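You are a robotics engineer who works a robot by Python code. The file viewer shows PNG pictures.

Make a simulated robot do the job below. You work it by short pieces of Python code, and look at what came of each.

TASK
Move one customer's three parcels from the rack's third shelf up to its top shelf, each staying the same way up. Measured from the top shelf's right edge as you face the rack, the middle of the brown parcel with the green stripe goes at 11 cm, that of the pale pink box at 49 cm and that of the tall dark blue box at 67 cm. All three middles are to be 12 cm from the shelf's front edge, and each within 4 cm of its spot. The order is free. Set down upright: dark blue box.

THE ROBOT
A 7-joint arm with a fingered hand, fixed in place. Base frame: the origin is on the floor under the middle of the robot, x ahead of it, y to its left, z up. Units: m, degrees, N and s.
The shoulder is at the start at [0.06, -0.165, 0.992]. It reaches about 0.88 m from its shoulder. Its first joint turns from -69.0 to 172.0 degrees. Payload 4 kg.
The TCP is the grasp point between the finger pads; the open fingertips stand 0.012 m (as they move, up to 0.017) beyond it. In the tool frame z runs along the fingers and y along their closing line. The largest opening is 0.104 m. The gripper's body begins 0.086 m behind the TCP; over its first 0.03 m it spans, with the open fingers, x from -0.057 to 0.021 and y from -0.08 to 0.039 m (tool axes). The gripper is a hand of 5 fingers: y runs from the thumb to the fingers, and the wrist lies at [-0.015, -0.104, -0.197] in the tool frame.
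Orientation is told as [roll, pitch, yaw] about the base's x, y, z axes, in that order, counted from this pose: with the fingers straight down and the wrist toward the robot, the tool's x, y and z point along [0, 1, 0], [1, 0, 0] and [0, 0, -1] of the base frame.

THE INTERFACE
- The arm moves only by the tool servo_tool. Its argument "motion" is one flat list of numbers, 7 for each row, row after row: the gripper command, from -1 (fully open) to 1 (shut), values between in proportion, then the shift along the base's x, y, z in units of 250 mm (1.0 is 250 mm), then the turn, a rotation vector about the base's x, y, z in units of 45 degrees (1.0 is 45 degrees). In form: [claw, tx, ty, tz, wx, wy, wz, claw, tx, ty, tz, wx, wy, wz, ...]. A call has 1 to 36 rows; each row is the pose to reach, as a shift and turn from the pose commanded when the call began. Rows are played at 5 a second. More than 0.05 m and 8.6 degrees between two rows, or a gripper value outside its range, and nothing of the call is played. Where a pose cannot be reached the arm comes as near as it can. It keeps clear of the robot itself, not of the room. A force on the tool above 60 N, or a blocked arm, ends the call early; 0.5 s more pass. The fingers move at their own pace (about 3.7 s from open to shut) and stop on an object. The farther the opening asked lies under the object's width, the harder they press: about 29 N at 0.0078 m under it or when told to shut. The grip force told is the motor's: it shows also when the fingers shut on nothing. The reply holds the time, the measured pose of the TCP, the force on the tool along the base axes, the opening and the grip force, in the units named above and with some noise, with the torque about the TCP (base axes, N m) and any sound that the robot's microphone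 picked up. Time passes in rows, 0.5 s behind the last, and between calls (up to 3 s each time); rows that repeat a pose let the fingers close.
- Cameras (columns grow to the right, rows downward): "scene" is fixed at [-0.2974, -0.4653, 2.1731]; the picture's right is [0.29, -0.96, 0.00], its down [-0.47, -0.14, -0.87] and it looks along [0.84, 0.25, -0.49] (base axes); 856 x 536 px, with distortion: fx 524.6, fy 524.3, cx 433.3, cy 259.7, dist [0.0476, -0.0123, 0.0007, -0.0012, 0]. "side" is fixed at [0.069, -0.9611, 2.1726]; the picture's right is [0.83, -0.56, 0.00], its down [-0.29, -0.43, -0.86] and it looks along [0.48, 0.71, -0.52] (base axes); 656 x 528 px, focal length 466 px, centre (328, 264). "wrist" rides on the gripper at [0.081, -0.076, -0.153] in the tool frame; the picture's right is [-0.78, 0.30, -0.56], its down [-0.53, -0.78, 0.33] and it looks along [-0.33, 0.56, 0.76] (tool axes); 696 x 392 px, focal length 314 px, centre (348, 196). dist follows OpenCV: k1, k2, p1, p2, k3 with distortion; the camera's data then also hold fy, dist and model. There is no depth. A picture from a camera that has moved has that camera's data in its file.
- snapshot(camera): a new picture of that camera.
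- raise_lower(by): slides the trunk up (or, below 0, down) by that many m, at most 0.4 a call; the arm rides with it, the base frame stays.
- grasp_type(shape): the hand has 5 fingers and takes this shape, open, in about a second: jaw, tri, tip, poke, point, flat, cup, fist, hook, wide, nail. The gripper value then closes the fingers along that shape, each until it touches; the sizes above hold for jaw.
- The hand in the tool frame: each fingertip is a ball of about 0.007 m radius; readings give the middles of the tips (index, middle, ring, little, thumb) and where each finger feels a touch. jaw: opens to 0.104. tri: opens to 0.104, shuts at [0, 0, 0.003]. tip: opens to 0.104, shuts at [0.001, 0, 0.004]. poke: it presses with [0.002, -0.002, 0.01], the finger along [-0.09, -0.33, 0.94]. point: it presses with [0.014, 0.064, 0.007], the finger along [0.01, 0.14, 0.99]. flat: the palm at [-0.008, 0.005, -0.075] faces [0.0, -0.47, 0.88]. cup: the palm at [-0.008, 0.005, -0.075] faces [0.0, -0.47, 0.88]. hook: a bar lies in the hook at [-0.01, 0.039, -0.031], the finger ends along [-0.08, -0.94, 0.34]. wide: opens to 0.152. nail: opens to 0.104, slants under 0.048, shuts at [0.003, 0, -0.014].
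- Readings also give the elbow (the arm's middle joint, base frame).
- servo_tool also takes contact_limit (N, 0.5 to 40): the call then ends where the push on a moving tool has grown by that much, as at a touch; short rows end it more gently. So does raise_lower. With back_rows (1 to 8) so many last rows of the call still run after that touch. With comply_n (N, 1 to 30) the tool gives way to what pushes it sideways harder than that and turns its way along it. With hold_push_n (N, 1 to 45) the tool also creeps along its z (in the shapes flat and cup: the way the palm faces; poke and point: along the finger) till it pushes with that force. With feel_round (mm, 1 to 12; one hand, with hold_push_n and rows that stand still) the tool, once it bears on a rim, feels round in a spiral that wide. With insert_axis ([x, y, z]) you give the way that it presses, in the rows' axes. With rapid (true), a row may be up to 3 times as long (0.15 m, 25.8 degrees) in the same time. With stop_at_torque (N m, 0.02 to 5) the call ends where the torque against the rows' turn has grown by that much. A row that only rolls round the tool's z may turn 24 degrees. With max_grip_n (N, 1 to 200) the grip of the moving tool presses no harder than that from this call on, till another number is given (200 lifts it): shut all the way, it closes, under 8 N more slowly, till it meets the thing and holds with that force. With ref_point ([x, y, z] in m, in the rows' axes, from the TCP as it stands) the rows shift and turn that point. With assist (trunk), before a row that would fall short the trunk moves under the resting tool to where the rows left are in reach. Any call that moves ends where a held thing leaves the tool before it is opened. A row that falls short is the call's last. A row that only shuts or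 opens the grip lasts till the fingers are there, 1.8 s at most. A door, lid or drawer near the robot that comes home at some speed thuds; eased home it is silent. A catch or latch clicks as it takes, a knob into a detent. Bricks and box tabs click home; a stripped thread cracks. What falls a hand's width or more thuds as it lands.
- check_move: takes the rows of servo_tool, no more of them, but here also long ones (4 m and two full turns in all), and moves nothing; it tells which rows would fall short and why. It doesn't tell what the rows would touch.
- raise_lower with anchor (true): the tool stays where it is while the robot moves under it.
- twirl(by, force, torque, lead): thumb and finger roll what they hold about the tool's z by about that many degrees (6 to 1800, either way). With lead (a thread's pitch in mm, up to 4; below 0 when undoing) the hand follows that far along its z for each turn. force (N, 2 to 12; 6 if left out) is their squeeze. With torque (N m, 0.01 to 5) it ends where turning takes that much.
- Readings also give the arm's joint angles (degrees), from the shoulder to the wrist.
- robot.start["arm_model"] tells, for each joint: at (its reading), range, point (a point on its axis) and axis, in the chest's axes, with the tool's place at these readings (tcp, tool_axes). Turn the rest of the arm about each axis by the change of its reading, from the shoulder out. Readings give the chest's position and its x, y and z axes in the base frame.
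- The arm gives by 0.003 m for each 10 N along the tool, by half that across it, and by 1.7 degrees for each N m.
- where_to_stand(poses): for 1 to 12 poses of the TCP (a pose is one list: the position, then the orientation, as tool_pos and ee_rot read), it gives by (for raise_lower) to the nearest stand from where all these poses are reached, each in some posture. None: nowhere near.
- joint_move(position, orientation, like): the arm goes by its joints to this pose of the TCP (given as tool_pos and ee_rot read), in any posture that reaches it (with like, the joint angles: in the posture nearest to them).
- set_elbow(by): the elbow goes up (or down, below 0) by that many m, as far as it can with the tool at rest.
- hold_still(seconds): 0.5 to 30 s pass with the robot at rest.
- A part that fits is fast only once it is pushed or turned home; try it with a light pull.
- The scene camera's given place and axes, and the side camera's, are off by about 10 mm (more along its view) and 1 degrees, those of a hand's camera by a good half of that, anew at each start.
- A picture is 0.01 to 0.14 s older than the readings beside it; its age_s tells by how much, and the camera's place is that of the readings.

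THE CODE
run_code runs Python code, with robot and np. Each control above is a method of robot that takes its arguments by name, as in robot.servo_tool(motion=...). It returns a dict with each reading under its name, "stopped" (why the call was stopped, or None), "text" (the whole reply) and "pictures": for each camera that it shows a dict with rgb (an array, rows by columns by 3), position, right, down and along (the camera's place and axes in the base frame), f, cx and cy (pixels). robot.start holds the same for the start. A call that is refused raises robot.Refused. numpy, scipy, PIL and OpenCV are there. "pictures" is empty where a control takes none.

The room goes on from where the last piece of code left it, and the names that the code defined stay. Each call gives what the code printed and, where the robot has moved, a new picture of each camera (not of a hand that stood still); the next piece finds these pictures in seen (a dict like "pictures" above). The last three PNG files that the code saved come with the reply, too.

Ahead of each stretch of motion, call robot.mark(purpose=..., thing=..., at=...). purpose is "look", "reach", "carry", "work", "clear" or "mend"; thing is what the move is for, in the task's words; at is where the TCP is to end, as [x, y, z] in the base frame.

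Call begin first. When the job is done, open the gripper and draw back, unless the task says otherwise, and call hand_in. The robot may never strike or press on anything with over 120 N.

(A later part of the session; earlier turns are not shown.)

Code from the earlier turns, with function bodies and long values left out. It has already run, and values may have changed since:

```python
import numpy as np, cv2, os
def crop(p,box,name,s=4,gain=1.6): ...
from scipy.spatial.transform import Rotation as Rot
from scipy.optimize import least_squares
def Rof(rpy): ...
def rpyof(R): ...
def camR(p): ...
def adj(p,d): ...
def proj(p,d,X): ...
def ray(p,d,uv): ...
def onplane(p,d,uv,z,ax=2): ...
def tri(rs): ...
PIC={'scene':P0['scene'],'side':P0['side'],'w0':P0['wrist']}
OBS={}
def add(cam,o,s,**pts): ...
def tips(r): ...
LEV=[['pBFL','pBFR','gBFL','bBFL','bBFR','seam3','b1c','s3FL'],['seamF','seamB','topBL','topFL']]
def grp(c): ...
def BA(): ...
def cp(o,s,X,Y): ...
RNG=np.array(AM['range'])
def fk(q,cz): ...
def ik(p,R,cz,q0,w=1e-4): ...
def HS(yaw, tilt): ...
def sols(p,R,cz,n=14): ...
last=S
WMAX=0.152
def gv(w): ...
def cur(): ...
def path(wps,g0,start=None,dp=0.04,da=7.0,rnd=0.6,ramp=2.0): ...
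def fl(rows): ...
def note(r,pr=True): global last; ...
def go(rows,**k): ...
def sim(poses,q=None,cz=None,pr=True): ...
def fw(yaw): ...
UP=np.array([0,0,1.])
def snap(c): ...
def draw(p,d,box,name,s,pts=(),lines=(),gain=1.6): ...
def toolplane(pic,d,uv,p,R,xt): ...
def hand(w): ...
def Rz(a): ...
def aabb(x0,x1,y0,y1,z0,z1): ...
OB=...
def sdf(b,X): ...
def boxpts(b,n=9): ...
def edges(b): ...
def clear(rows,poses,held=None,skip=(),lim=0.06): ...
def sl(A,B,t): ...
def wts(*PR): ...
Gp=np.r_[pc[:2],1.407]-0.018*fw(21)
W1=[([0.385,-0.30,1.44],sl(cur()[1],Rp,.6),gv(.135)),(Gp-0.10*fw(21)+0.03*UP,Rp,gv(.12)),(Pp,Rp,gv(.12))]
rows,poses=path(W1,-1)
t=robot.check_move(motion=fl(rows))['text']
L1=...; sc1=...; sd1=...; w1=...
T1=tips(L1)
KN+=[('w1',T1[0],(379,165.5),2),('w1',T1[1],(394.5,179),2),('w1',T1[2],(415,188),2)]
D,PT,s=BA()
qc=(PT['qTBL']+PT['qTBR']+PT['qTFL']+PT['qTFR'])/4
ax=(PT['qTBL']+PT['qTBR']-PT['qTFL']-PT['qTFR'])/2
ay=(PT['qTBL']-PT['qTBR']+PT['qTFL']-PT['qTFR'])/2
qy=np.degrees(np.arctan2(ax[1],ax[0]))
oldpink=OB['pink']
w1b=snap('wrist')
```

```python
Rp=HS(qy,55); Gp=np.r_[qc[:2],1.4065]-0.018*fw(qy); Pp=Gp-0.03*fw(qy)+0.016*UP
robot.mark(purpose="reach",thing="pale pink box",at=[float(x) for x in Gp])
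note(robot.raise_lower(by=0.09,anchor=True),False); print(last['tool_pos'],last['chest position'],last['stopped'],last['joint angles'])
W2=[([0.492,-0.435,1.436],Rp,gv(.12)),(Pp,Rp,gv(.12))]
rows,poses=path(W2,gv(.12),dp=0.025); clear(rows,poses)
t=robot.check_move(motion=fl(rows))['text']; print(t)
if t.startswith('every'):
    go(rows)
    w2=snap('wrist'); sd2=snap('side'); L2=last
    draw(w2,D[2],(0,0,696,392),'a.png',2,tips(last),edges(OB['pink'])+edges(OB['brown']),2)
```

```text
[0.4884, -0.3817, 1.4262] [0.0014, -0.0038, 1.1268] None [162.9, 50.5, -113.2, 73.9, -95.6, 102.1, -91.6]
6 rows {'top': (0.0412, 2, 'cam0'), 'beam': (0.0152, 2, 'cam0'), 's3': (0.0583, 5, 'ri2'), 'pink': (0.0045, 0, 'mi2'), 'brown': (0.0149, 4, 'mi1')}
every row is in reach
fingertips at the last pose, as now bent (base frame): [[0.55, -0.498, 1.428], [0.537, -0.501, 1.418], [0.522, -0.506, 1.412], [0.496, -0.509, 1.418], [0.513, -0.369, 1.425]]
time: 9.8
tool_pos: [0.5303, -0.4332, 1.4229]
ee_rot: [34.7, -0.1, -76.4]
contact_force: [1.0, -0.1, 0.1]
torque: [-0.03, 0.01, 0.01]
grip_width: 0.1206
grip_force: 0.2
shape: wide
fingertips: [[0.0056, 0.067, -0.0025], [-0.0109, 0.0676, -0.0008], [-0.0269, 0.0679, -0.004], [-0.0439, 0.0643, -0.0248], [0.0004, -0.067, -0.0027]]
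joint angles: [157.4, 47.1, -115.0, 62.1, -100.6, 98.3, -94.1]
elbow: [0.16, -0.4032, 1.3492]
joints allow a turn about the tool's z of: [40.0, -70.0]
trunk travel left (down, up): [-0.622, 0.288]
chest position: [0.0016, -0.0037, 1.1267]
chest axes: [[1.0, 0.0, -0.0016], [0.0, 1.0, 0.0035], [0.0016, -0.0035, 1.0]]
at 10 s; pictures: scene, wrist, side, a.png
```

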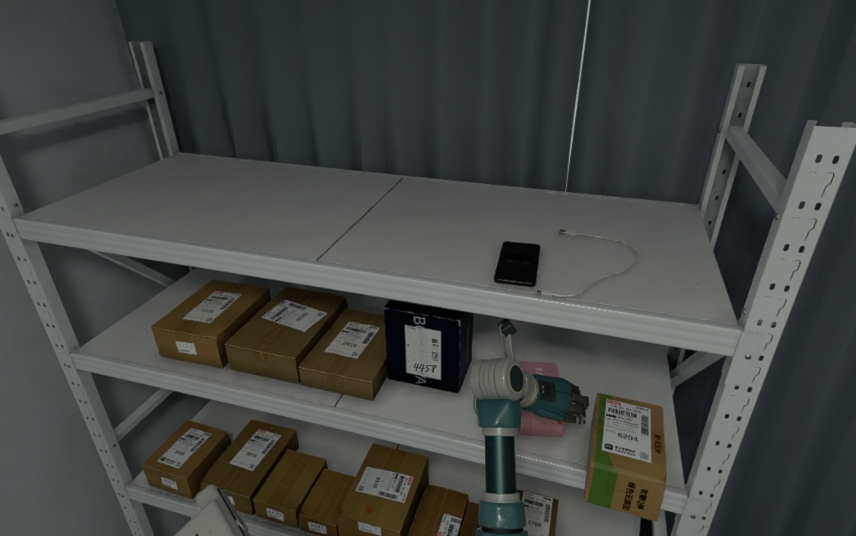

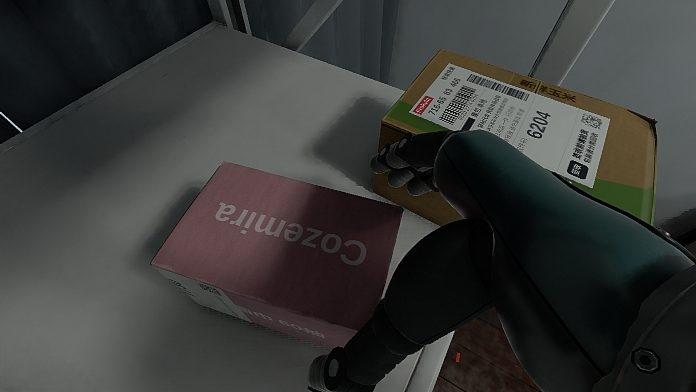

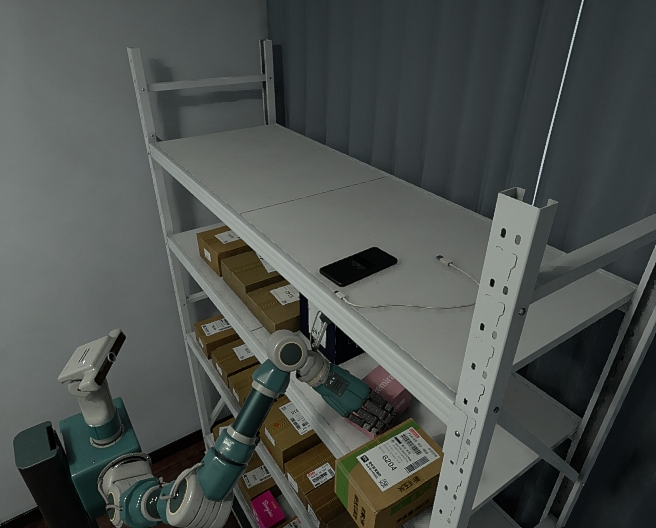

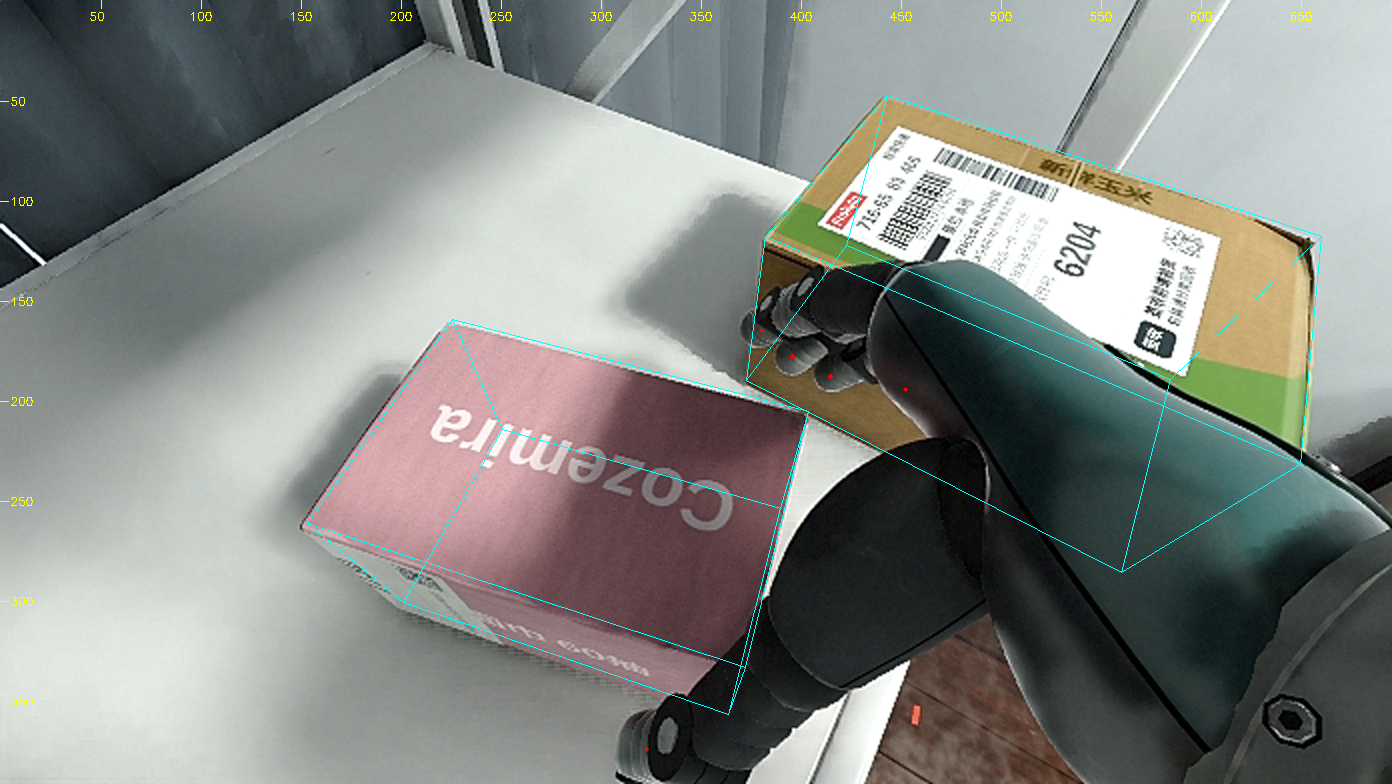

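```python
rows,poses=path([(Gp,Rp,gv(.118))],gv(.12),dp=0.02)
cl=np.repeat(rows[-1:],3,0); cl[:,0]=gv(.06)
go(np.r_[rows,cl],max_grip_n=20)
w3=snap('wrist'); sd3=snap('side'); L3=last
draw(w3,D[2],(0,0,696,392),'a.png',2,tips(last),edges(OB['pink']),2)
```

```text
time: 12.9
tool_pos: [0.5593, -0.4289, 1.4068]
ee_rot: [35.0, 0.2, -76.8]
contact_force: [1.3, 0.1, 2.8]
mean force: [0.36, 0.45, 2.52]
torque: [0.07, 0.09, -0.03]
grip_width: 0.0919
grip_force: 20.2
shape: wide
fingertips: [[0.0057, 0.0445, 0.004], [-0.011, 0.0446, 0.0046], [-0.0269, 0.0446, -0.0001], [-0.0434, 0.0524, -0.0171], [0.0004, -0.0545, 0.0029]]
touch: [[0.0051, 0.0397, 0.0041], [-0.011, 0.04, 0.0037], [-0.0273, 0.0407, 0.0], -, [-0.0001, -0.0461, -0.016]]
joint angles: [153.7, 46.0, -115.0, 61.1, -100.9, 95.4, -91.8]
elbow: [0.1797, -0.3963, 1.3458]
joints allow a turn about the tool's z of: [40.0, -70.0]
trunk travel left (down, up): [-0.622, 0.288]
chest position: [0.0018, -0.0035, 1.1267]
chest axes: [[1.0, 0.0, -0.0017], [0.0, 1.0, 0.0033], [0.0017, -0.0033, 1.0]]
at 13 s; pictures: scene, wrist, side, a.png
```

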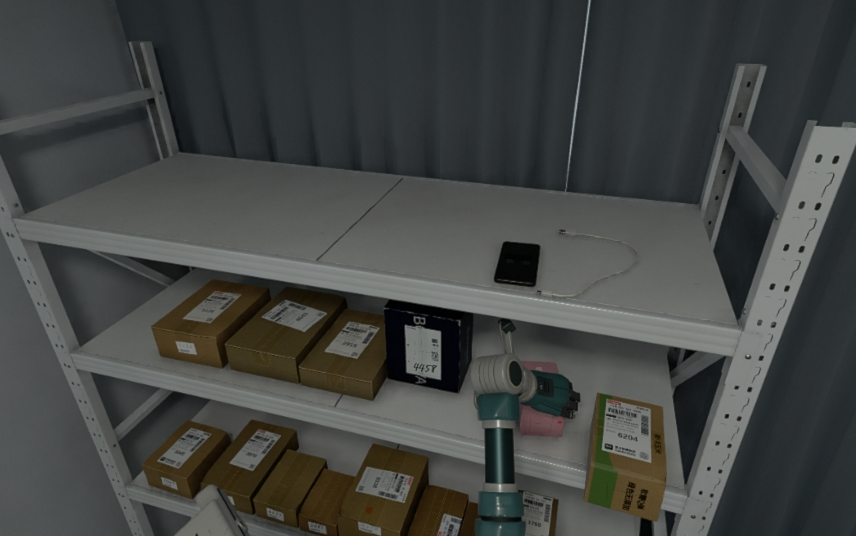

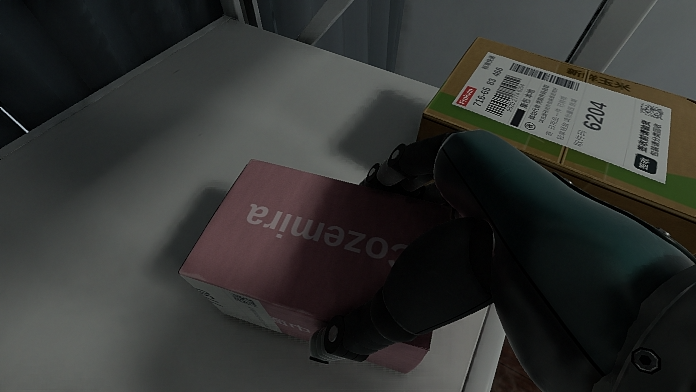

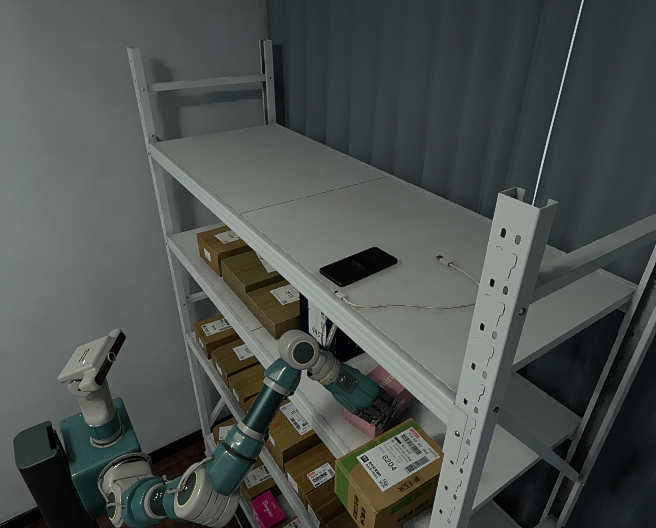

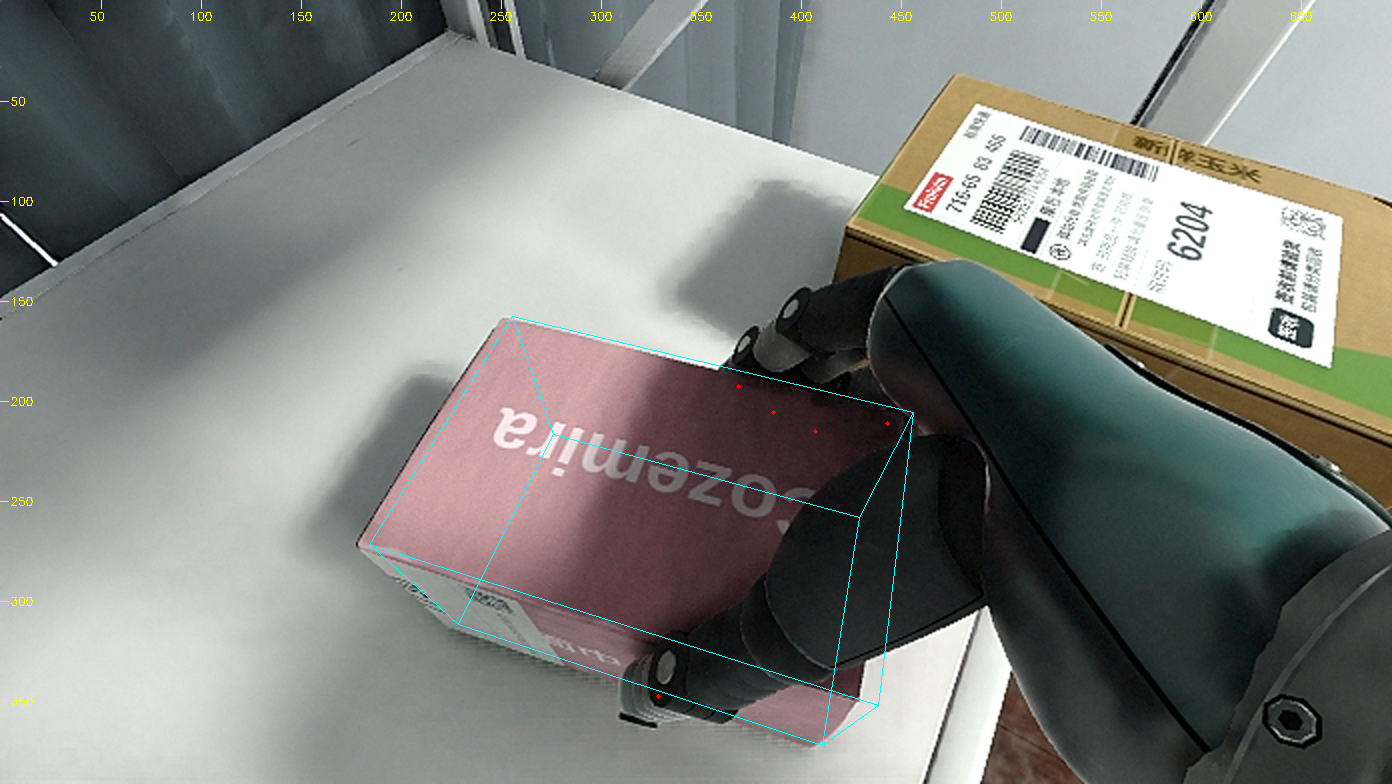

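```python
Tp=np.array([0.57,-0.213,0])-0.018*fw(qy); Tp[2]=Gp[2]+0.36
robot.mark(purpose="carry",thing="pale pink box",at=[float(x) for x in Tp])
rows,poses=path([(Gp+[-0.004,0,0.016],Rp,gv(.06))],gv(.06),dp=0.012)
go(rows)
w4=snap('wrist')
def rel(b,p,R): return (R.T@(b[0]-p),R.T@b[1],b[2])
def absb(h,p,R): return (p+R@h[0],R@h[1],h[2])
Hp=rel(OB['pink'],np.array(L3['tool_pos']),Rof(L3['ee_rot']))
draw(w4,D[2],(0,0,696,392),'a.png',2,tips(last),edges(absb(Hp,*cur())),2)
```

```text
time: 14.0
tool_pos: [0.556, -0.4276, 1.422]
ee_rot: [34.9, -0.2, -76.4]
contact_force: [0.6, 0.5, -2.0]
torque: [0.01, 0.04, -0.03]
grip_width: 0.0918
grip_force: 19.7
shape: wide
fingertips: [[0.0069, 0.0441, 0.0035], [-0.011, 0.0446, 0.0046], [-0.0269, 0.0446, -0.0001], [-0.044, 0.0502, -0.0162], [0.0003, -0.0551, 0.0025]]
touch: [[0.0058, 0.0402, 0.0039], [-0.0109, 0.0402, 0.0039], [-0.027, 0.04, 0.0003], [-0.0413, 0.0412, -0.0277], [-0.0008, -0.0465, -0.0156]]
joint angles: [154.2, 44.2, -114.4, 58.0, -100.7, 96.1, -94.3]
elbow: [0.1794, -0.3899, 1.3526]
joints allow a turn about the tool's z of: [30.0, -70.0]
trunk travel left (down, up): [-0.622, 0.288]
chest position: [0.0019, -0.0034, 1.1276]
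chest axes: [[1.0, 0.0, -0.0021], [0.0, 1.0, 0.0035], [0.0021, -0.0035, 1.0]]
at 14 s; pictures: scene, wrist, side, a.png
```

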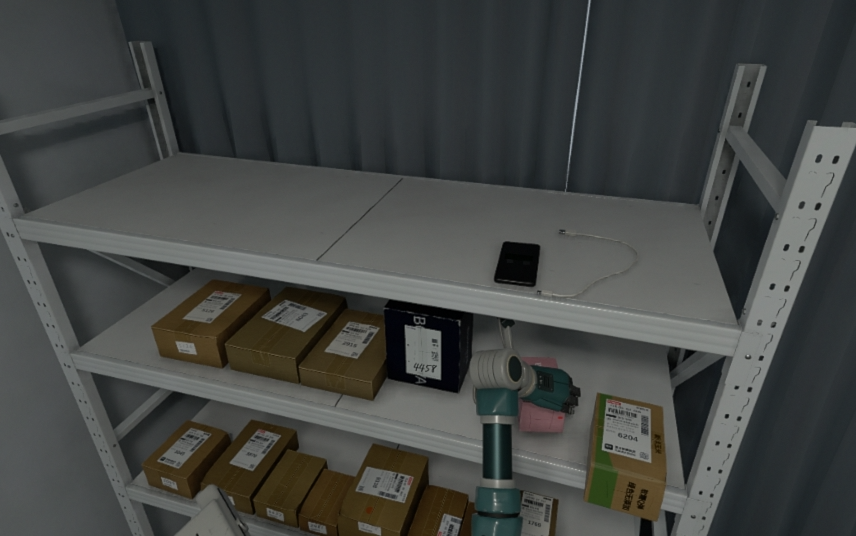

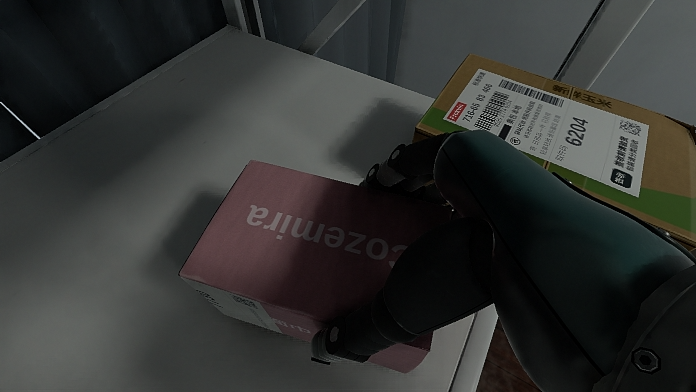

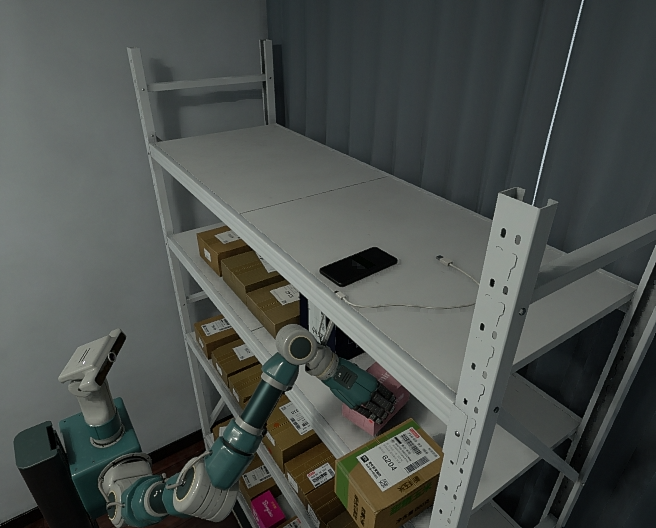

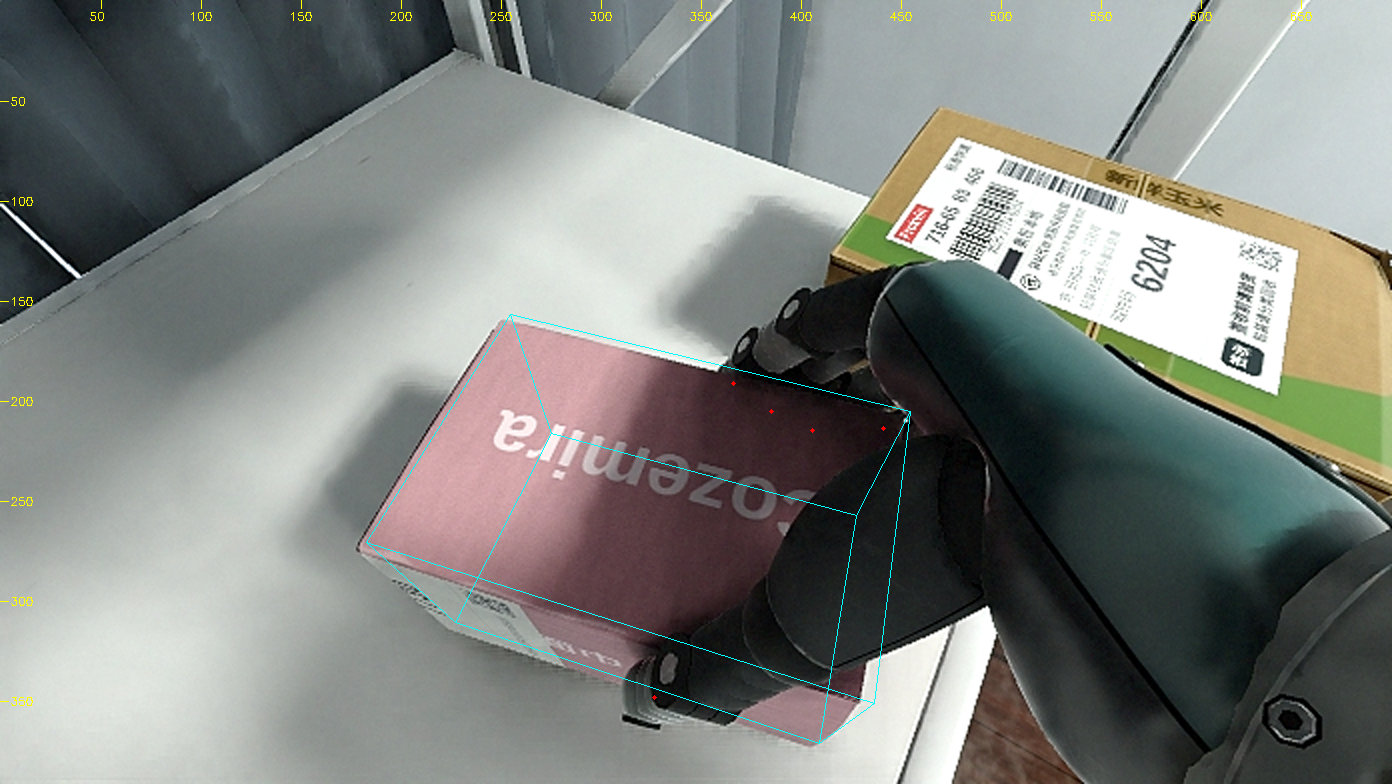

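```python
g=gv(.06)
Hp=(Hp[0]+np.array([0.001,-0.002,0.001]),Hp[1],Hp[2])
rows,poses=path([([0.41,-0.412,1.424],Rp,g),([0.325,-0.39,1.45],Rp,g),([0.32,-0.35,1.51],Rp,g)],g)
clear(rows,poses,Hp,skip=('pink',)); sim(poses[-1:])
t=robot.check_move(motion=fl(rows))['text']; print(t)
if t.startswith('every'):
    go(rows)
    print('box max x',boxpts(absb(Hp,*cur()))[:,0].max())
    if not last['stopped'] and last['grip_width']>0.08 and boxpts(absb(Hp,*cur()))[:,0].max()<0.43:
        note(robot.raise_lower(by=0.285))
```

```text
10 rows {'top': (0.052, 1, 'cam0'), 'beam': (0.026, 1, 'cam0'), 's3': (0.0559, 0, 'ri2'), 'brown': (0.0361, 0, 'mi1'), 'Hs3': (0.0149, 2)}
[ 0.32 -0.35  1.51] [ 170.   48. -102.   71. -101.  115.  -94.] el [ 0.11 -0.4   1.37] wr [ 0.22 -0.3   1.65] cam [ 0.28 -0.28  1.68] 0.0768
would fall short: row 6, 7, 8, 9, 10 (row 6: joint 1, 6 at its end (1 is at the shoulder); short by 0.038 m and 0.0 degrees; another posture of the arm reaches the last pose; with assist the robot looks for a place from which the rows are in reach)
fingertips at the last pose, as now bent (base frame): [[0.337, -0.391, 1.51], [0.324, -0.395, 1.501], [0.309, -0.399, 1.495], [0.289, -0.41, 1.498], [0.309, -0.296, 1.507]]
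at 14 s; pictures: scene, wrist, side
```

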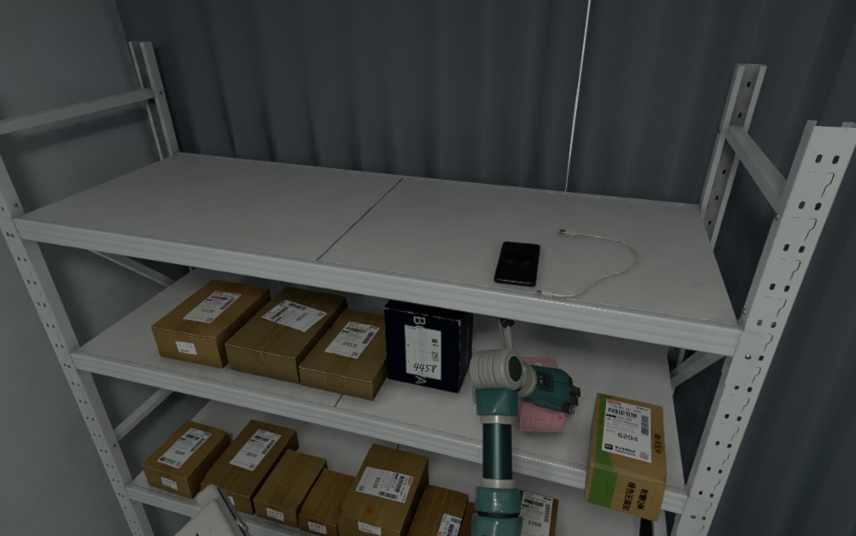

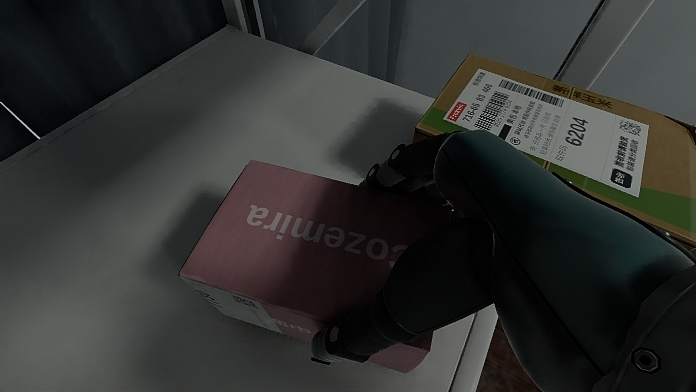

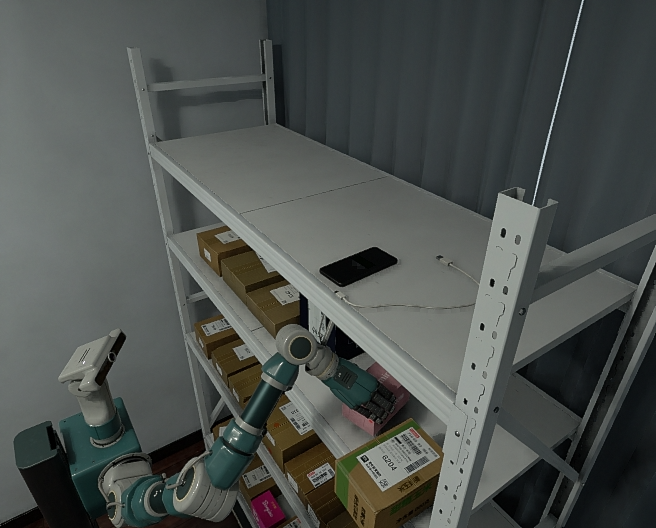

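```python
def ikm(p,R,cz,q0,m=8):
    # IK that keeps away from the joint ends where it can
    def f(q):
        a,b,_=fk(q,cz); return np.r_[a-p,0.3*Rot.from_matrix(b@R.T).as_rotvec(),2e-4*np.radians(q-q0),3e-3*np.radians(np.maximum(0,m-np.minimum(q-RNG[:,0],RNG[:,1]-q)))]
    s=least_squares(f,np.clip(q0,RNG[:,0]+.01,RNG[:,1]-.01),bounds=(RNG[:,0],RNG[:,1]),max_nfev=80)
    return s.x,np.linalg.norm(s.fun[:6])
qn=np.array(last['joint angles']); cz=last['chest position'][2]
for yaw in (13,35,55,75):
  for y in (-.45,-.37,-.29,-.21):
    R=HS(yaw,55); x=0.425-boxpts(absb(Hp,np.zeros(3),R))[:,0].max()
    q,e=ikm(np.array([x,y,1.505]),R,cz,qn); print(yaw,y,round(x,3),q.round(0),round(e,4),fk(q,cz)[2][3].round(2))
```

```text
13 -0.45 0.331 [ 170.   50. -102.   57. -110.  115. -111.] 0.0426 [ 0.1  -0.41  1.36]
13 -0.37 0.331 [ 170.   48. -103.   69. -102.  115.  -96.] 0.0652 [ 0.11 -0.41  1.36]
13 -0.29 0.331 [ 170.   44. -104.   77.  -94.  115.  -82.] 0.0759 [ 0.11 -0.39  1.38]
13 -0.21 0.331 [ 170.   37. -103.   80.  -86.  115.  -70.] 0.0778 [ 0.11 -0.35  1.41]
35 -0.45 0.331 [ 170.   53.  -96.   54. -101.  115. -125.] 0.0201 [ 0.1  -0.42  1.34]
35 -0.37 0.331 [ 170.   53.  -96.   68.  -93.  115. -109.] 0.0312 [ 0.1  -0.42  1.34]
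35 -0.29 0.331 [170.  49. -96.  76. -86. 115. -96.] 0.0327 [ 0.1  -0.41  1.36]
35 -0.21 0.331 [170.  43. -95.  80. -80. 115. -84.] 0.0281 [ 0.11 -0.38  1.39]
55 -0.45 0.342 [ 170.   50.  -99.   39.  -87.  115. -144.] 0.0004 [ 0.1  -0.41  1.36]
55 -0.37 0.342 [ 170.   52.  -97.   57.  -82.  115. -126.] 0.0005 [ 0.1  -0.42  1.35]
55 -0.29 0.342 [ 167.   50.  -92.   68.  -78.  115. -112.] 0.0 [ 0.11 -0.41  1.36]
55 -0.21 0.342 [ 166.   45.  -90.   74.  -74.  113. -100.] 0.0 [ 0.12 -0.39  1.38]
75 -0.45 0.364 [ 167.   38. -140.   10.  -41.  115. -172.] 0.0114 [ 0.14 -0.36  1.39]
75 -0.37 0.364 [ 166.   48. -101.   41.  -68.  113. -147.] 0.0 [ 0.12 -0.4   1.36]
75 -0.29 0.364 [ 164.   49.  -94.   57.  -66.  110. -130.] 0.0 [ 0.13 -0.41  1.36]
75 -0.21 0.364 [ 162.   46.  -90.   66.  -65.  106. -118.] 0.0 [ 0.14 -0.4   1.37]
at 14 s; pictures: none, as the robot has not moved
```

```python
rows,poses=path([([0.46,-0.385,1.424],HS(40,55),g),([0.365,-0.315,1.44],HS(70,55),g),([0.358,-0.29,1.508],HS(70,55),g)],g)
clear(rows,poses,Hp,skip=('pink',)); sim(poses[::2])
t=robot.check_move(motion=fl(rows))['text']; print(t)
if t.startswith('every'):
    go(rows)
    print('box max x',boxpts(absb(Hp,*cur()))[:,0].max())
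    if not last['stopped'] and last['grip_width']>0.08 and boxpts(absb(Hp,*cur()))[:,0].max()<0.435:
        note(robot.raise_lower(by=0.285))
```

```text
12 rows {'top': (0.0515, 2, 'cam0'), 'beam': (0.0256, 2, 'cam0'), 's3': (0.0559, 0, 'ri2'), 'brown': (0.0376, 0, 'mi1'), 'Hs3': (0.0149, 2)}
[ 0.55  -0.425  1.422] [ 154.   46. -114.   59. -100.   96.  -96.] el [ 0.18 -0.39  1.35] wr [ 0.4  -0.36  1.57] cam [ 0.51 -0.36  1.59] 0.0
[ 0.506 -0.405  1.423] [ 159.   53. -111.   68.  -95.   97. -102.] el [ 0.15 -0.42  1.33] wr [ 0.35 -0.37  1.58] cam [ 0.45 -0.35  1.59] 0.0
[ 0.456 -0.381  1.425] [ 163.   58. -106.   73.  -88.  100. -110.] el [ 0.12 -0.44  1.31] wr [ 0.29 -0.39  1.58] cam [ 0.39 -0.34  1.6 ] 0.0
[ 0.412 -0.35   1.432] [ 165.   61. -102.   75.  -79.  103. -117.] el [ 0.11 -0.45  1.3 ] wr [ 0.25 -0.39  1.59] cam [ 0.34 -0.32  1.6 ] 0.0
[ 0.372 -0.318  1.445] [ 166.   61.  -98.   74.  -70.  106. -123.] el [ 0.11 -0.45  1.31] wr [ 0.23 -0.39  1.6 ] cam [ 0.29 -0.31  1.62] 0.0
[ 0.359 -0.293  1.499] [ 167.   51.  -97.   62.  -68.  109. -126.] el [ 0.11 -0.42  1.35] wr [ 0.22 -0.38  1.65] cam [ 0.28 -0.29  1.67] 0.0
every row is in reach
fingertips at the last pose, as now bent (base frame): [[0.402, -0.298, 1.508], [0.398, -0.311, 1.499], [0.393, -0.326, 1.493], [0.391, -0.349, 1.496], [0.307, -0.269, 1.505]]
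time: 16.9
tool_pos: [0.3587, -0.2898, 1.5086]
ee_rot: [35.3, -0.2, -20.1]
contact_force: [-0.2, -0.3, -1.0]
torque: [-0.1, 0.0, 0.01]
grip_width: 0.0913
grip_force: 19.1
shape: wide
fingertips: [[0.0069, 0.0441, 0.0035], [-0.0113, 0.0438, 0.0044], [-0.0269, 0.0446, -0.0001], [-0.0432, 0.0498, -0.0158], [0.0003, -0.0551, 0.0025]]
touch: [[0.0058, 0.0386, 0.0043], [-0.0108, 0.0401, 0.0042], [-0.0266, 0.0399, -0.0003], [-0.0396, 0.0404, -0.027], [-0.0008, -0.0469, -0.016]]
joint angles: [164.2, 48.8, -90.6, 59.9, -70.8, 111.6, -124.6]
elbow: [0.1259, -0.4102, 1.3564]
joints allow a turn about the tool's z of: [10.0, -60.0]
trunk travel left (down, up): [-0.622, 0.288]
chest position: [0.0018, -0.0045, 1.1273]
chest axes: [[1.0, 0.0, -0.0014], [0.0, 1.0, 0.0037], [0.0014, -0.0037, 1.0]]
box max x 0.42603813664236506
time: 21.1
tool_pos: [0.3588, -0.2885, 1.7929]
ee_rot: [35.3, -0.2, -20.1]
contact_force: [0.0, 0.1, -2.3]
torque: [-0.03, 0.01, -0.03]
grip_width: 0.0907
grip_force: 19.4
shape: wide
fingertips: [[0.005, 0.0432, 0.0043], [-0.0123, 0.0443, 0.0045], [-0.0273, 0.0445, 0.0004], [-0.0434, 0.051, -0.0149], [0.0007, -0.0554, 0.0028]]
touch: [[0.005, 0.0389, 0.0041], [-0.0101, 0.0388, 0.0055], [-0.0271, 0.0395, 0.0001], [-0.0414, 0.039, -0.0282], [0.0014, -0.0475, -0.014]]
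joint angles: [164.0, 48.9, -90.4, 60.2, -70.9, 111.5, -124.2]
elbow: [0.1246, -0.4091, 1.6413]
trunk travel left (down, up): [-0.907, 0.003]
chest position: [0.0014, -0.0041, 1.4134]
chest axes: [[1.0, 0.0, -0.0013], [0.0, 1.0, 0.0036], [0.0013, -0.0036, 1.0]]
at 21 s; pictures: scene, wrist, side
```

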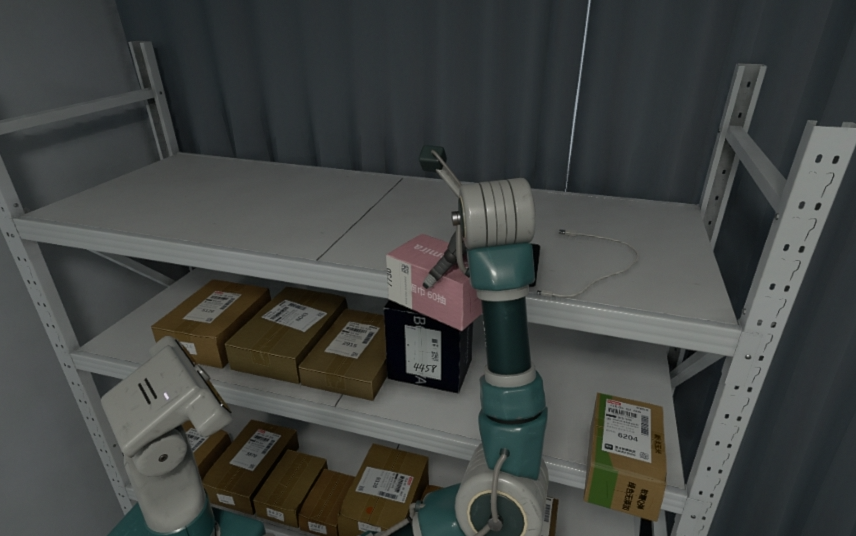

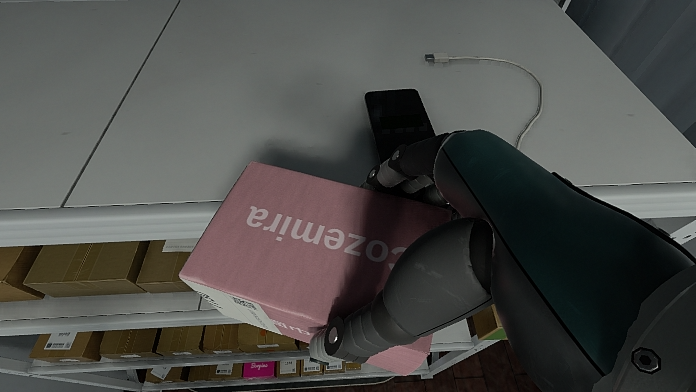

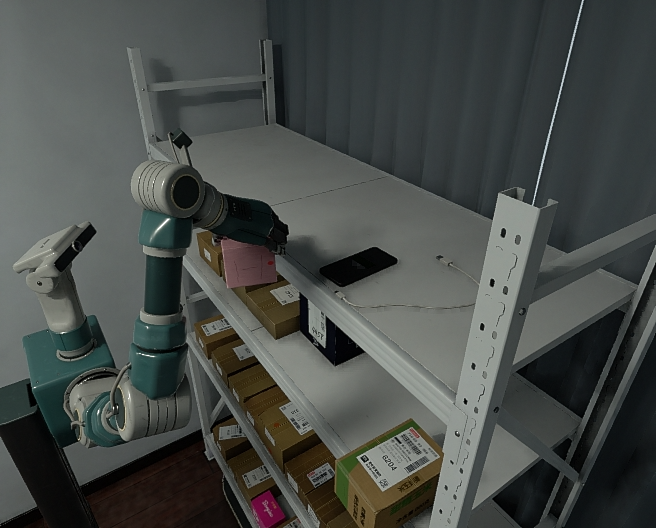

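```python
w5=snap('wrist'); sc5=snap('scene'); sd5=snap('side'); L5=last
Rt=HS(10,55); Tp=np.array([0.57,-0.214,1.702+Hp[2][2]])-Rt@Hp[0]; print(Tp)
rows,poses=path([([0.46,-0.243,1.792],HS(42,55),g),(Tp+[-0.01,0,0.02],Rt,g),(Tp+[0,0,0.008],Rt,g,.5)],g)
clear(rows,poses,Hp,skip=('pink',))
t=robot.check_move(motion=fl(rows))['text']; print(t)
if t.startswith('every'):
    robot.mark(purpose="carry",thing="pale pink box",at=[float(x) for x in Tp])
    go(rows)
    if not last['stopped']:
        go(np.array([[g,0,0,-d/.25,0,0,0] for d in np.arange(1,7)*0.002]),contact_limit=4)
```

```text
[ 0.5507 -0.2206  1.7668]
12 rows {'top': (0.0504, 11, 'ri2'), 'phone': (0.056, 11, 'ri2'), 'Htop': (0.0089, 11), 'Hbeam': (0.014, 10), 'Hphone': (0.0297, 6)}
every row is in reach
fingertips at the last pose, as now bent (base frame): [[0.565, -0.262, 1.774], [0.552, -0.265, 1.764], [0.537, -0.268, 1.759], [0.516, -0.278, 1.763], [0.544, -0.166, 1.773]]
time: 24.0
tool_pos: [0.5503, -0.2206, 1.7757]
ee_rot: [34.8, 0.1, -79.8]
contact_force: [-0.1, -0.1, -2.8]
torque: [-0.02, 0.02, -0.01]
grip_width: 0.0902
grip_force: 19.8
shape: wide
fingertips: [[0.006, 0.043, 0.0041], [-0.0123, 0.0443, 0.0045], [-0.0273, 0.0445, 0.0004], [-0.0428, 0.0502, -0.0159], [0.0004, -0.0564, 0.0023]]
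touch: [[0.0061, 0.0389, 0.004], [-0.0105, 0.0387, 0.0051], [-0.0263, 0.0393, -0.0002], [-0.0413, 0.039, -0.0275], [-0.0002, -0.0476, -0.013]]
joint angles: [153.6, 18.4, -109.8, 46.0, -95.3, 108.7, -81.2]
elbow: [0.2146, -0.2525, 1.7032]
joints allow a turn about the tool's z of: [20.0, -100.0]
trunk travel left (down, up): [-0.907, 0.003]
chest position: [0.0034, -0.0028, 1.4131]
chest axes: [[1.0, -0.0001, -0.0022], [0.0001, 1.0, 0.0024], [0.0022, -0.0024, 1.0]]
time: 25.5
tool_pos: [0.552, -0.2221, 1.77]
ee_rot: [34.8, 0.1, -79.8]
contact_force: [-1.4, -0.6, -0.2]
torque: [0.05, 0.07, -0.02]
grip_width: 0.0902
grip_force: 20.3
shape: wide
fingertips: [[0.006, 0.043, 0.0041], [-0.0123, 0.0443, 0.0045], [-0.0273, 0.0445, 0.0004], [-0.0428, 0.0502, -0.0159], [0.0016, -0.0571, 0.002]]
touch: [[0.0064, 0.0382, 0.004], [-0.0112, 0.0385, 0.005], [-0.0269, 0.0395, -0.0001], [-0.0404, 0.0385, -0.0278], [0.001, -0.0486, -0.0131]]
joint angles: [153.6, 19.5, -109.6, 48.2, -95.1, 108.7, -80.0]
elbow: [0.2106, -0.259, 1.7032]
joints allow a turn about the tool's z of: [20.0, -100.0]
trunk travel left (down, up): [-0.907, 0.003]
chest position: [0.003, -0.0026, 1.4131]
chest axes: [[1.0, -0.0001, -0.0019], [0.0001, 1.0, 0.0023], [0.0019, -0.0023, 1.0]]
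stopped in row 5: the force on the tool changed by as much as was asked; the commanded pose now lies on the row's line, as far along as the tool got
at 26 s; pictures: scene, wrist, side
```

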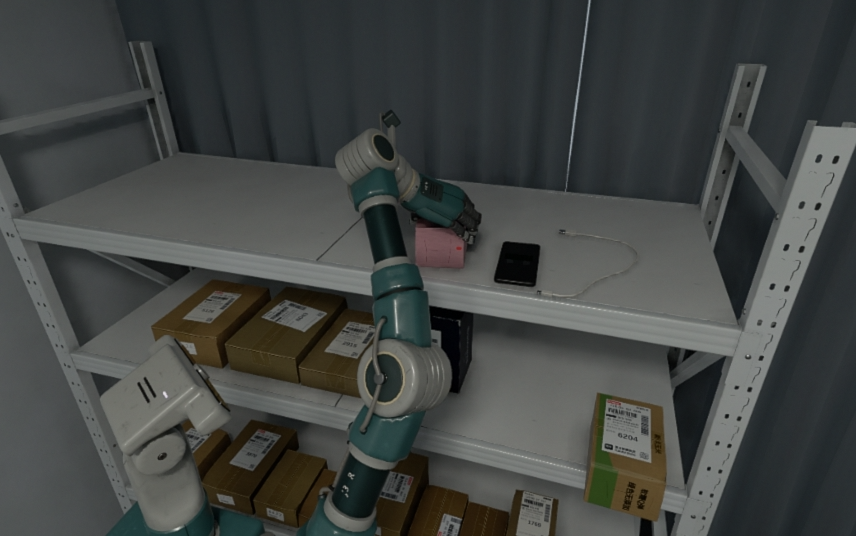

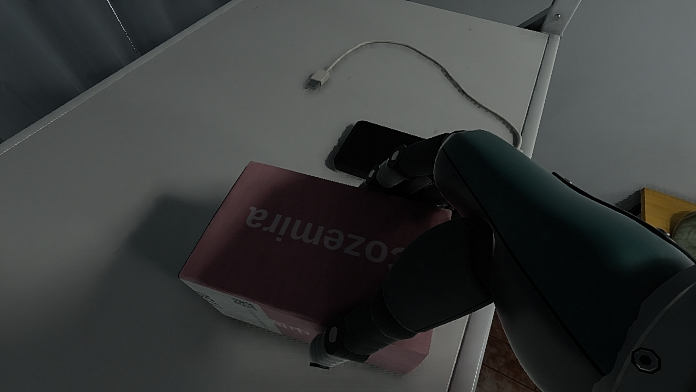

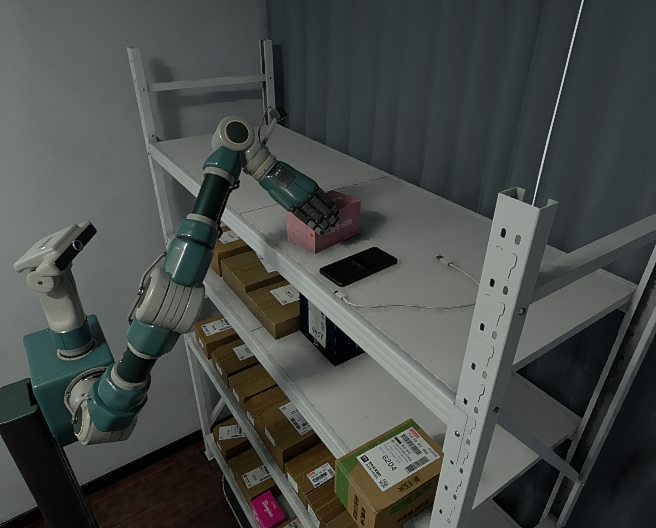

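```python
w6=snap('wrist'); L6=last
b=absb(Hp,*cur()); OB['pink']=(np.r_[b[0][:2],1.7405],Rz(10),b[2]); print(OB['pink'][0])
OB['blue']=(np.array([.642,-.164,1.44]),Rz(0),np.array([.0613,.085,.098]))
Rb=HS(93,-10); Pb=np.array([0.642,-0.295,1.512])
W3=[([0.495,-0.235,1.80],HS(12,47),gv(.13),.7),([0.37,-0.29,1.78],HS(45,20),-1),([0.325,-0.31,1.66],HS(65,5),-1),([0.34,-0.315,1.52],HS(80,-8),-1),([0.55,-0.315,1.512],Rb,-1),(Pb,Rb,-1)]
rows,poses=path(W3,gv(.125)); clear(rows,poses); q=sim(poses)
print(robot.check_move(motion=fl(rows))['text'])
crop(sd5,(190,170,310,300),'a.png',8,2.2)
```

```text
[ 0.5712 -0.2154  1.7405]
26 rows {'top': (0.0393, 11, 'ix2'), 'beam': (0.0393, 11, 'ix2'), 'phone': (0.0452, 0, 'ri2'), 'pink': (0.0066, 0, 'th1'), 'brown': (-0.024, 21, 'wr0'), 'blue': (0.0465, 24, 'ri2')}
[ 0.546 -0.223  1.773] [ 154.   21. -110.   50.  -95.  108.  -80.] el [ 0.21 -0.27  1.7 ] wr [ 0.4  -0.14  1.92] cam [ 0.51 -0.15  1.94] 0.0
[ 0.528 -0.227  1.782] [ 156.   24. -109.   55.  -95.  108.  -77.] el [ 0.19 -0.28  1.7 ] wr [ 0.38 -0.15  1.93] cam [ 0.48 -0.16  1.95] 0.0
[ 0.505 -0.233  1.793] [ 160.   28. -107.   60.  -95.  108.  -75.] el [ 0.17 -0.31  1.7 ] wr [ 0.34 -0.16  1.93] cam [ 0.45 -0.17  1.96] 0.0
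[ 0.484 -0.24   1.797] [ 162.   33. -106.   67.  -94.  106.  -73.] el [ 0.16 -0.33  1.69] wr [ 0.31 -0.18  1.93] cam [ 0.41 -0.18  1.96] 0.0
[ 0.464 -0.249  1.795] [ 164.   40. -103.   75.  -93.  104.  -72.] el [ 0.14 -0.37  1.67] wr [ 0.28 -0.21  1.91] cam [ 0.38 -0.2   1.96] 0.0
[ 0.444 -0.257  1.792] [ 165.   47. -101.   81.  -92.  101.  -71.] el [ 0.12 -0.4   1.65] wr [ 0.25 -0.24  1.9 ] cam [ 0.34 -0.23  1.95] 0.0
[ 0.424 -0.266  1.789] [167.  54. -98.  87. -90.  98. -72.] el [ 0.11 -0.43  1.63] wr [ 0.22 -0.27  1.88] cam [ 0.31 -0.25  1.94] 0.0
[ 0.404 -0.275  1.785] [167.  60. -96.  91. -88.  94. -74.] el [ 0.1  -0.45  1.6 ] wr [ 0.2  -0.3   1.87] cam [ 0.28 -0.27  1.93] 0.0
[ 0.385 -0.284  1.781] [168.  66. -94.  95. -85.  91. -75.] el [ 0.09 -0.47  1.57] wr [ 0.18 -0.33  1.85] cam [ 0.25 -0.3   1.92] 0.0
[ 0.368 -0.291  1.767] [168.  73. -92.  99. -82.  87. -77.] el [ 0.09 -0.48  1.53] wr [ 0.16 -0.36  1.82] cam [ 0.23 -0.33  1.89] 0.0
[ 0.355 -0.297  1.739] [167.  81. -92. 105. -78.  83. -79.] el [ 0.08 -0.5   1.48] wr [ 0.15 -0.39  1.78] cam [ 0.22 -0.35  1.86] 0.0
[ 0.342 -0.302  1.706] [166.  90. -92. 110. -73.  78. -82.] el [ 0.07 -0.5   1.43] wr [ 0.15 -0.41  1.73] cam [ 0.21 -0.38  1.82] 0.0
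[ 0.332 -0.307  1.673] [166.  99. -94. 114. -68.  73. -86.] el [ 0.05 -0.5   1.38] wr [ 0.15 -0.43  1.68] cam [ 0.2  -0.4   1.77] 0.0
[ 0.328 -0.311  1.638] [166. 107. -97. 118. -64.  69. -92.] el [ 0.04 -0.5   1.34] wr [ 0.16 -0.45  1.63] cam [ 0.2  -0.42  1.73] 0.0
[ 0.331 -0.312  1.6  ] [ 166.  114. -103.  120.  -60.   66.  -98.] el [ 0.03 -0.48  1.29] wr [ 0.17 -0.47  1.58] cam [ 0.21 -0.43  1.68] 0.0
[ 0.336 -0.313  1.562] [ 167.  122. -108.  122.  -57.   64. -105.] el [ 0.03 -0.46  1.25] wr [ 0.19 -0.48  1.53] cam [ 0.22 -0.45  1.63] 0.0
[ 0.347 -0.315  1.531] [ 168.  127. -115.  121.  -54.   64. -113.] el [ 0.03 -0.45  1.23] wr [ 0.21 -0.49  1.49] cam [ 0.24 -0.46  1.59] 0.0
[ 0.376 -0.315  1.519] [ 170.  125. -123.  116.  -51.   61. -119.] el [ 0.04 -0.45  1.23] wr [ 0.25 -0.49  1.48] cam [ 0.28 -0.47  1.58] 0.0
[ 0.414 -0.315  1.517] [ 170.  118. -132.  110.  -44.   55. -128.] el [ 0.05 -0.47  1.27] wr [ 0.29 -0.5   1.47] cam [ 0.32 -0.47  1.57] 0.0
[ 0.452 -0.315  1.516] [ 170.  109. -142.  103.  -31.   51. -141.] el [ 0.06 -0.49  1.31] wr [ 0.34 -0.5   1.47] cam [ 0.37 -0.47  1.57] 0.0
[ 0.49  -0.315  1.514] [ 160.   94. -147.   95.   -4.   48. -163.] el [ 0.07 -0.5   1.4 ] wr [ 0.38 -0.51  1.47] cam [ 0.41 -0.48  1.57] 0.0001
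[ 0.529 -0.314  1.513] [ 112.   84. -105.   87.    7.   52. -172.] el [ 0.11 -0.5   1.43] wr [ 0.43 -0.51  1.47] cam [ 0.46 -0.48  1.57] 0.0003
[ 0.567 -0.311  1.512] [  99.   77.  -93.   78.    6.   54. -172.] el [ 0.15 -0.49  1.43] wr [ 0.47 -0.51  1.46] cam [ 0.5  -0.48  1.57] 0.0
[ 0.605 -0.303  1.512] [  96.   70.  -90.   70.    6.   56. -172.] el [ 0.19 -0.48  1.43] wr [ 0.51 -0.5   1.46] cam [ 0.54 -0.47  1.57] 0.0
[ 0.633 -0.297  1.512] [  95.   65.  -90.   63.    5.   57. -172.] el [ 0.22 -0.46  1.43] wr [ 0.54 -0.49  1.46] cam [ 0.57 -0.47  1.57] 0.0
[ 0.642 -0.295  1.512] [  95.   63.  -89.   61.    5.   58. -172.] el [ 0.23 -0.46  1.43] wr [ 0.55 -0.49  1.46] cam [ 0.57 -0.46  1.57] 0.0
every row is in reach
fingertips at the last pose, as now bent (base frame): [[0.684, -0.288, 1.517], [0.684, -0.284, 1.501], [0.684, -0.286, 1.484], [0.691, -0.299, 1.466], [0.584, -0.294, 1.512]]
at 26 s; pictures: scene, wrist, side, a.png
```

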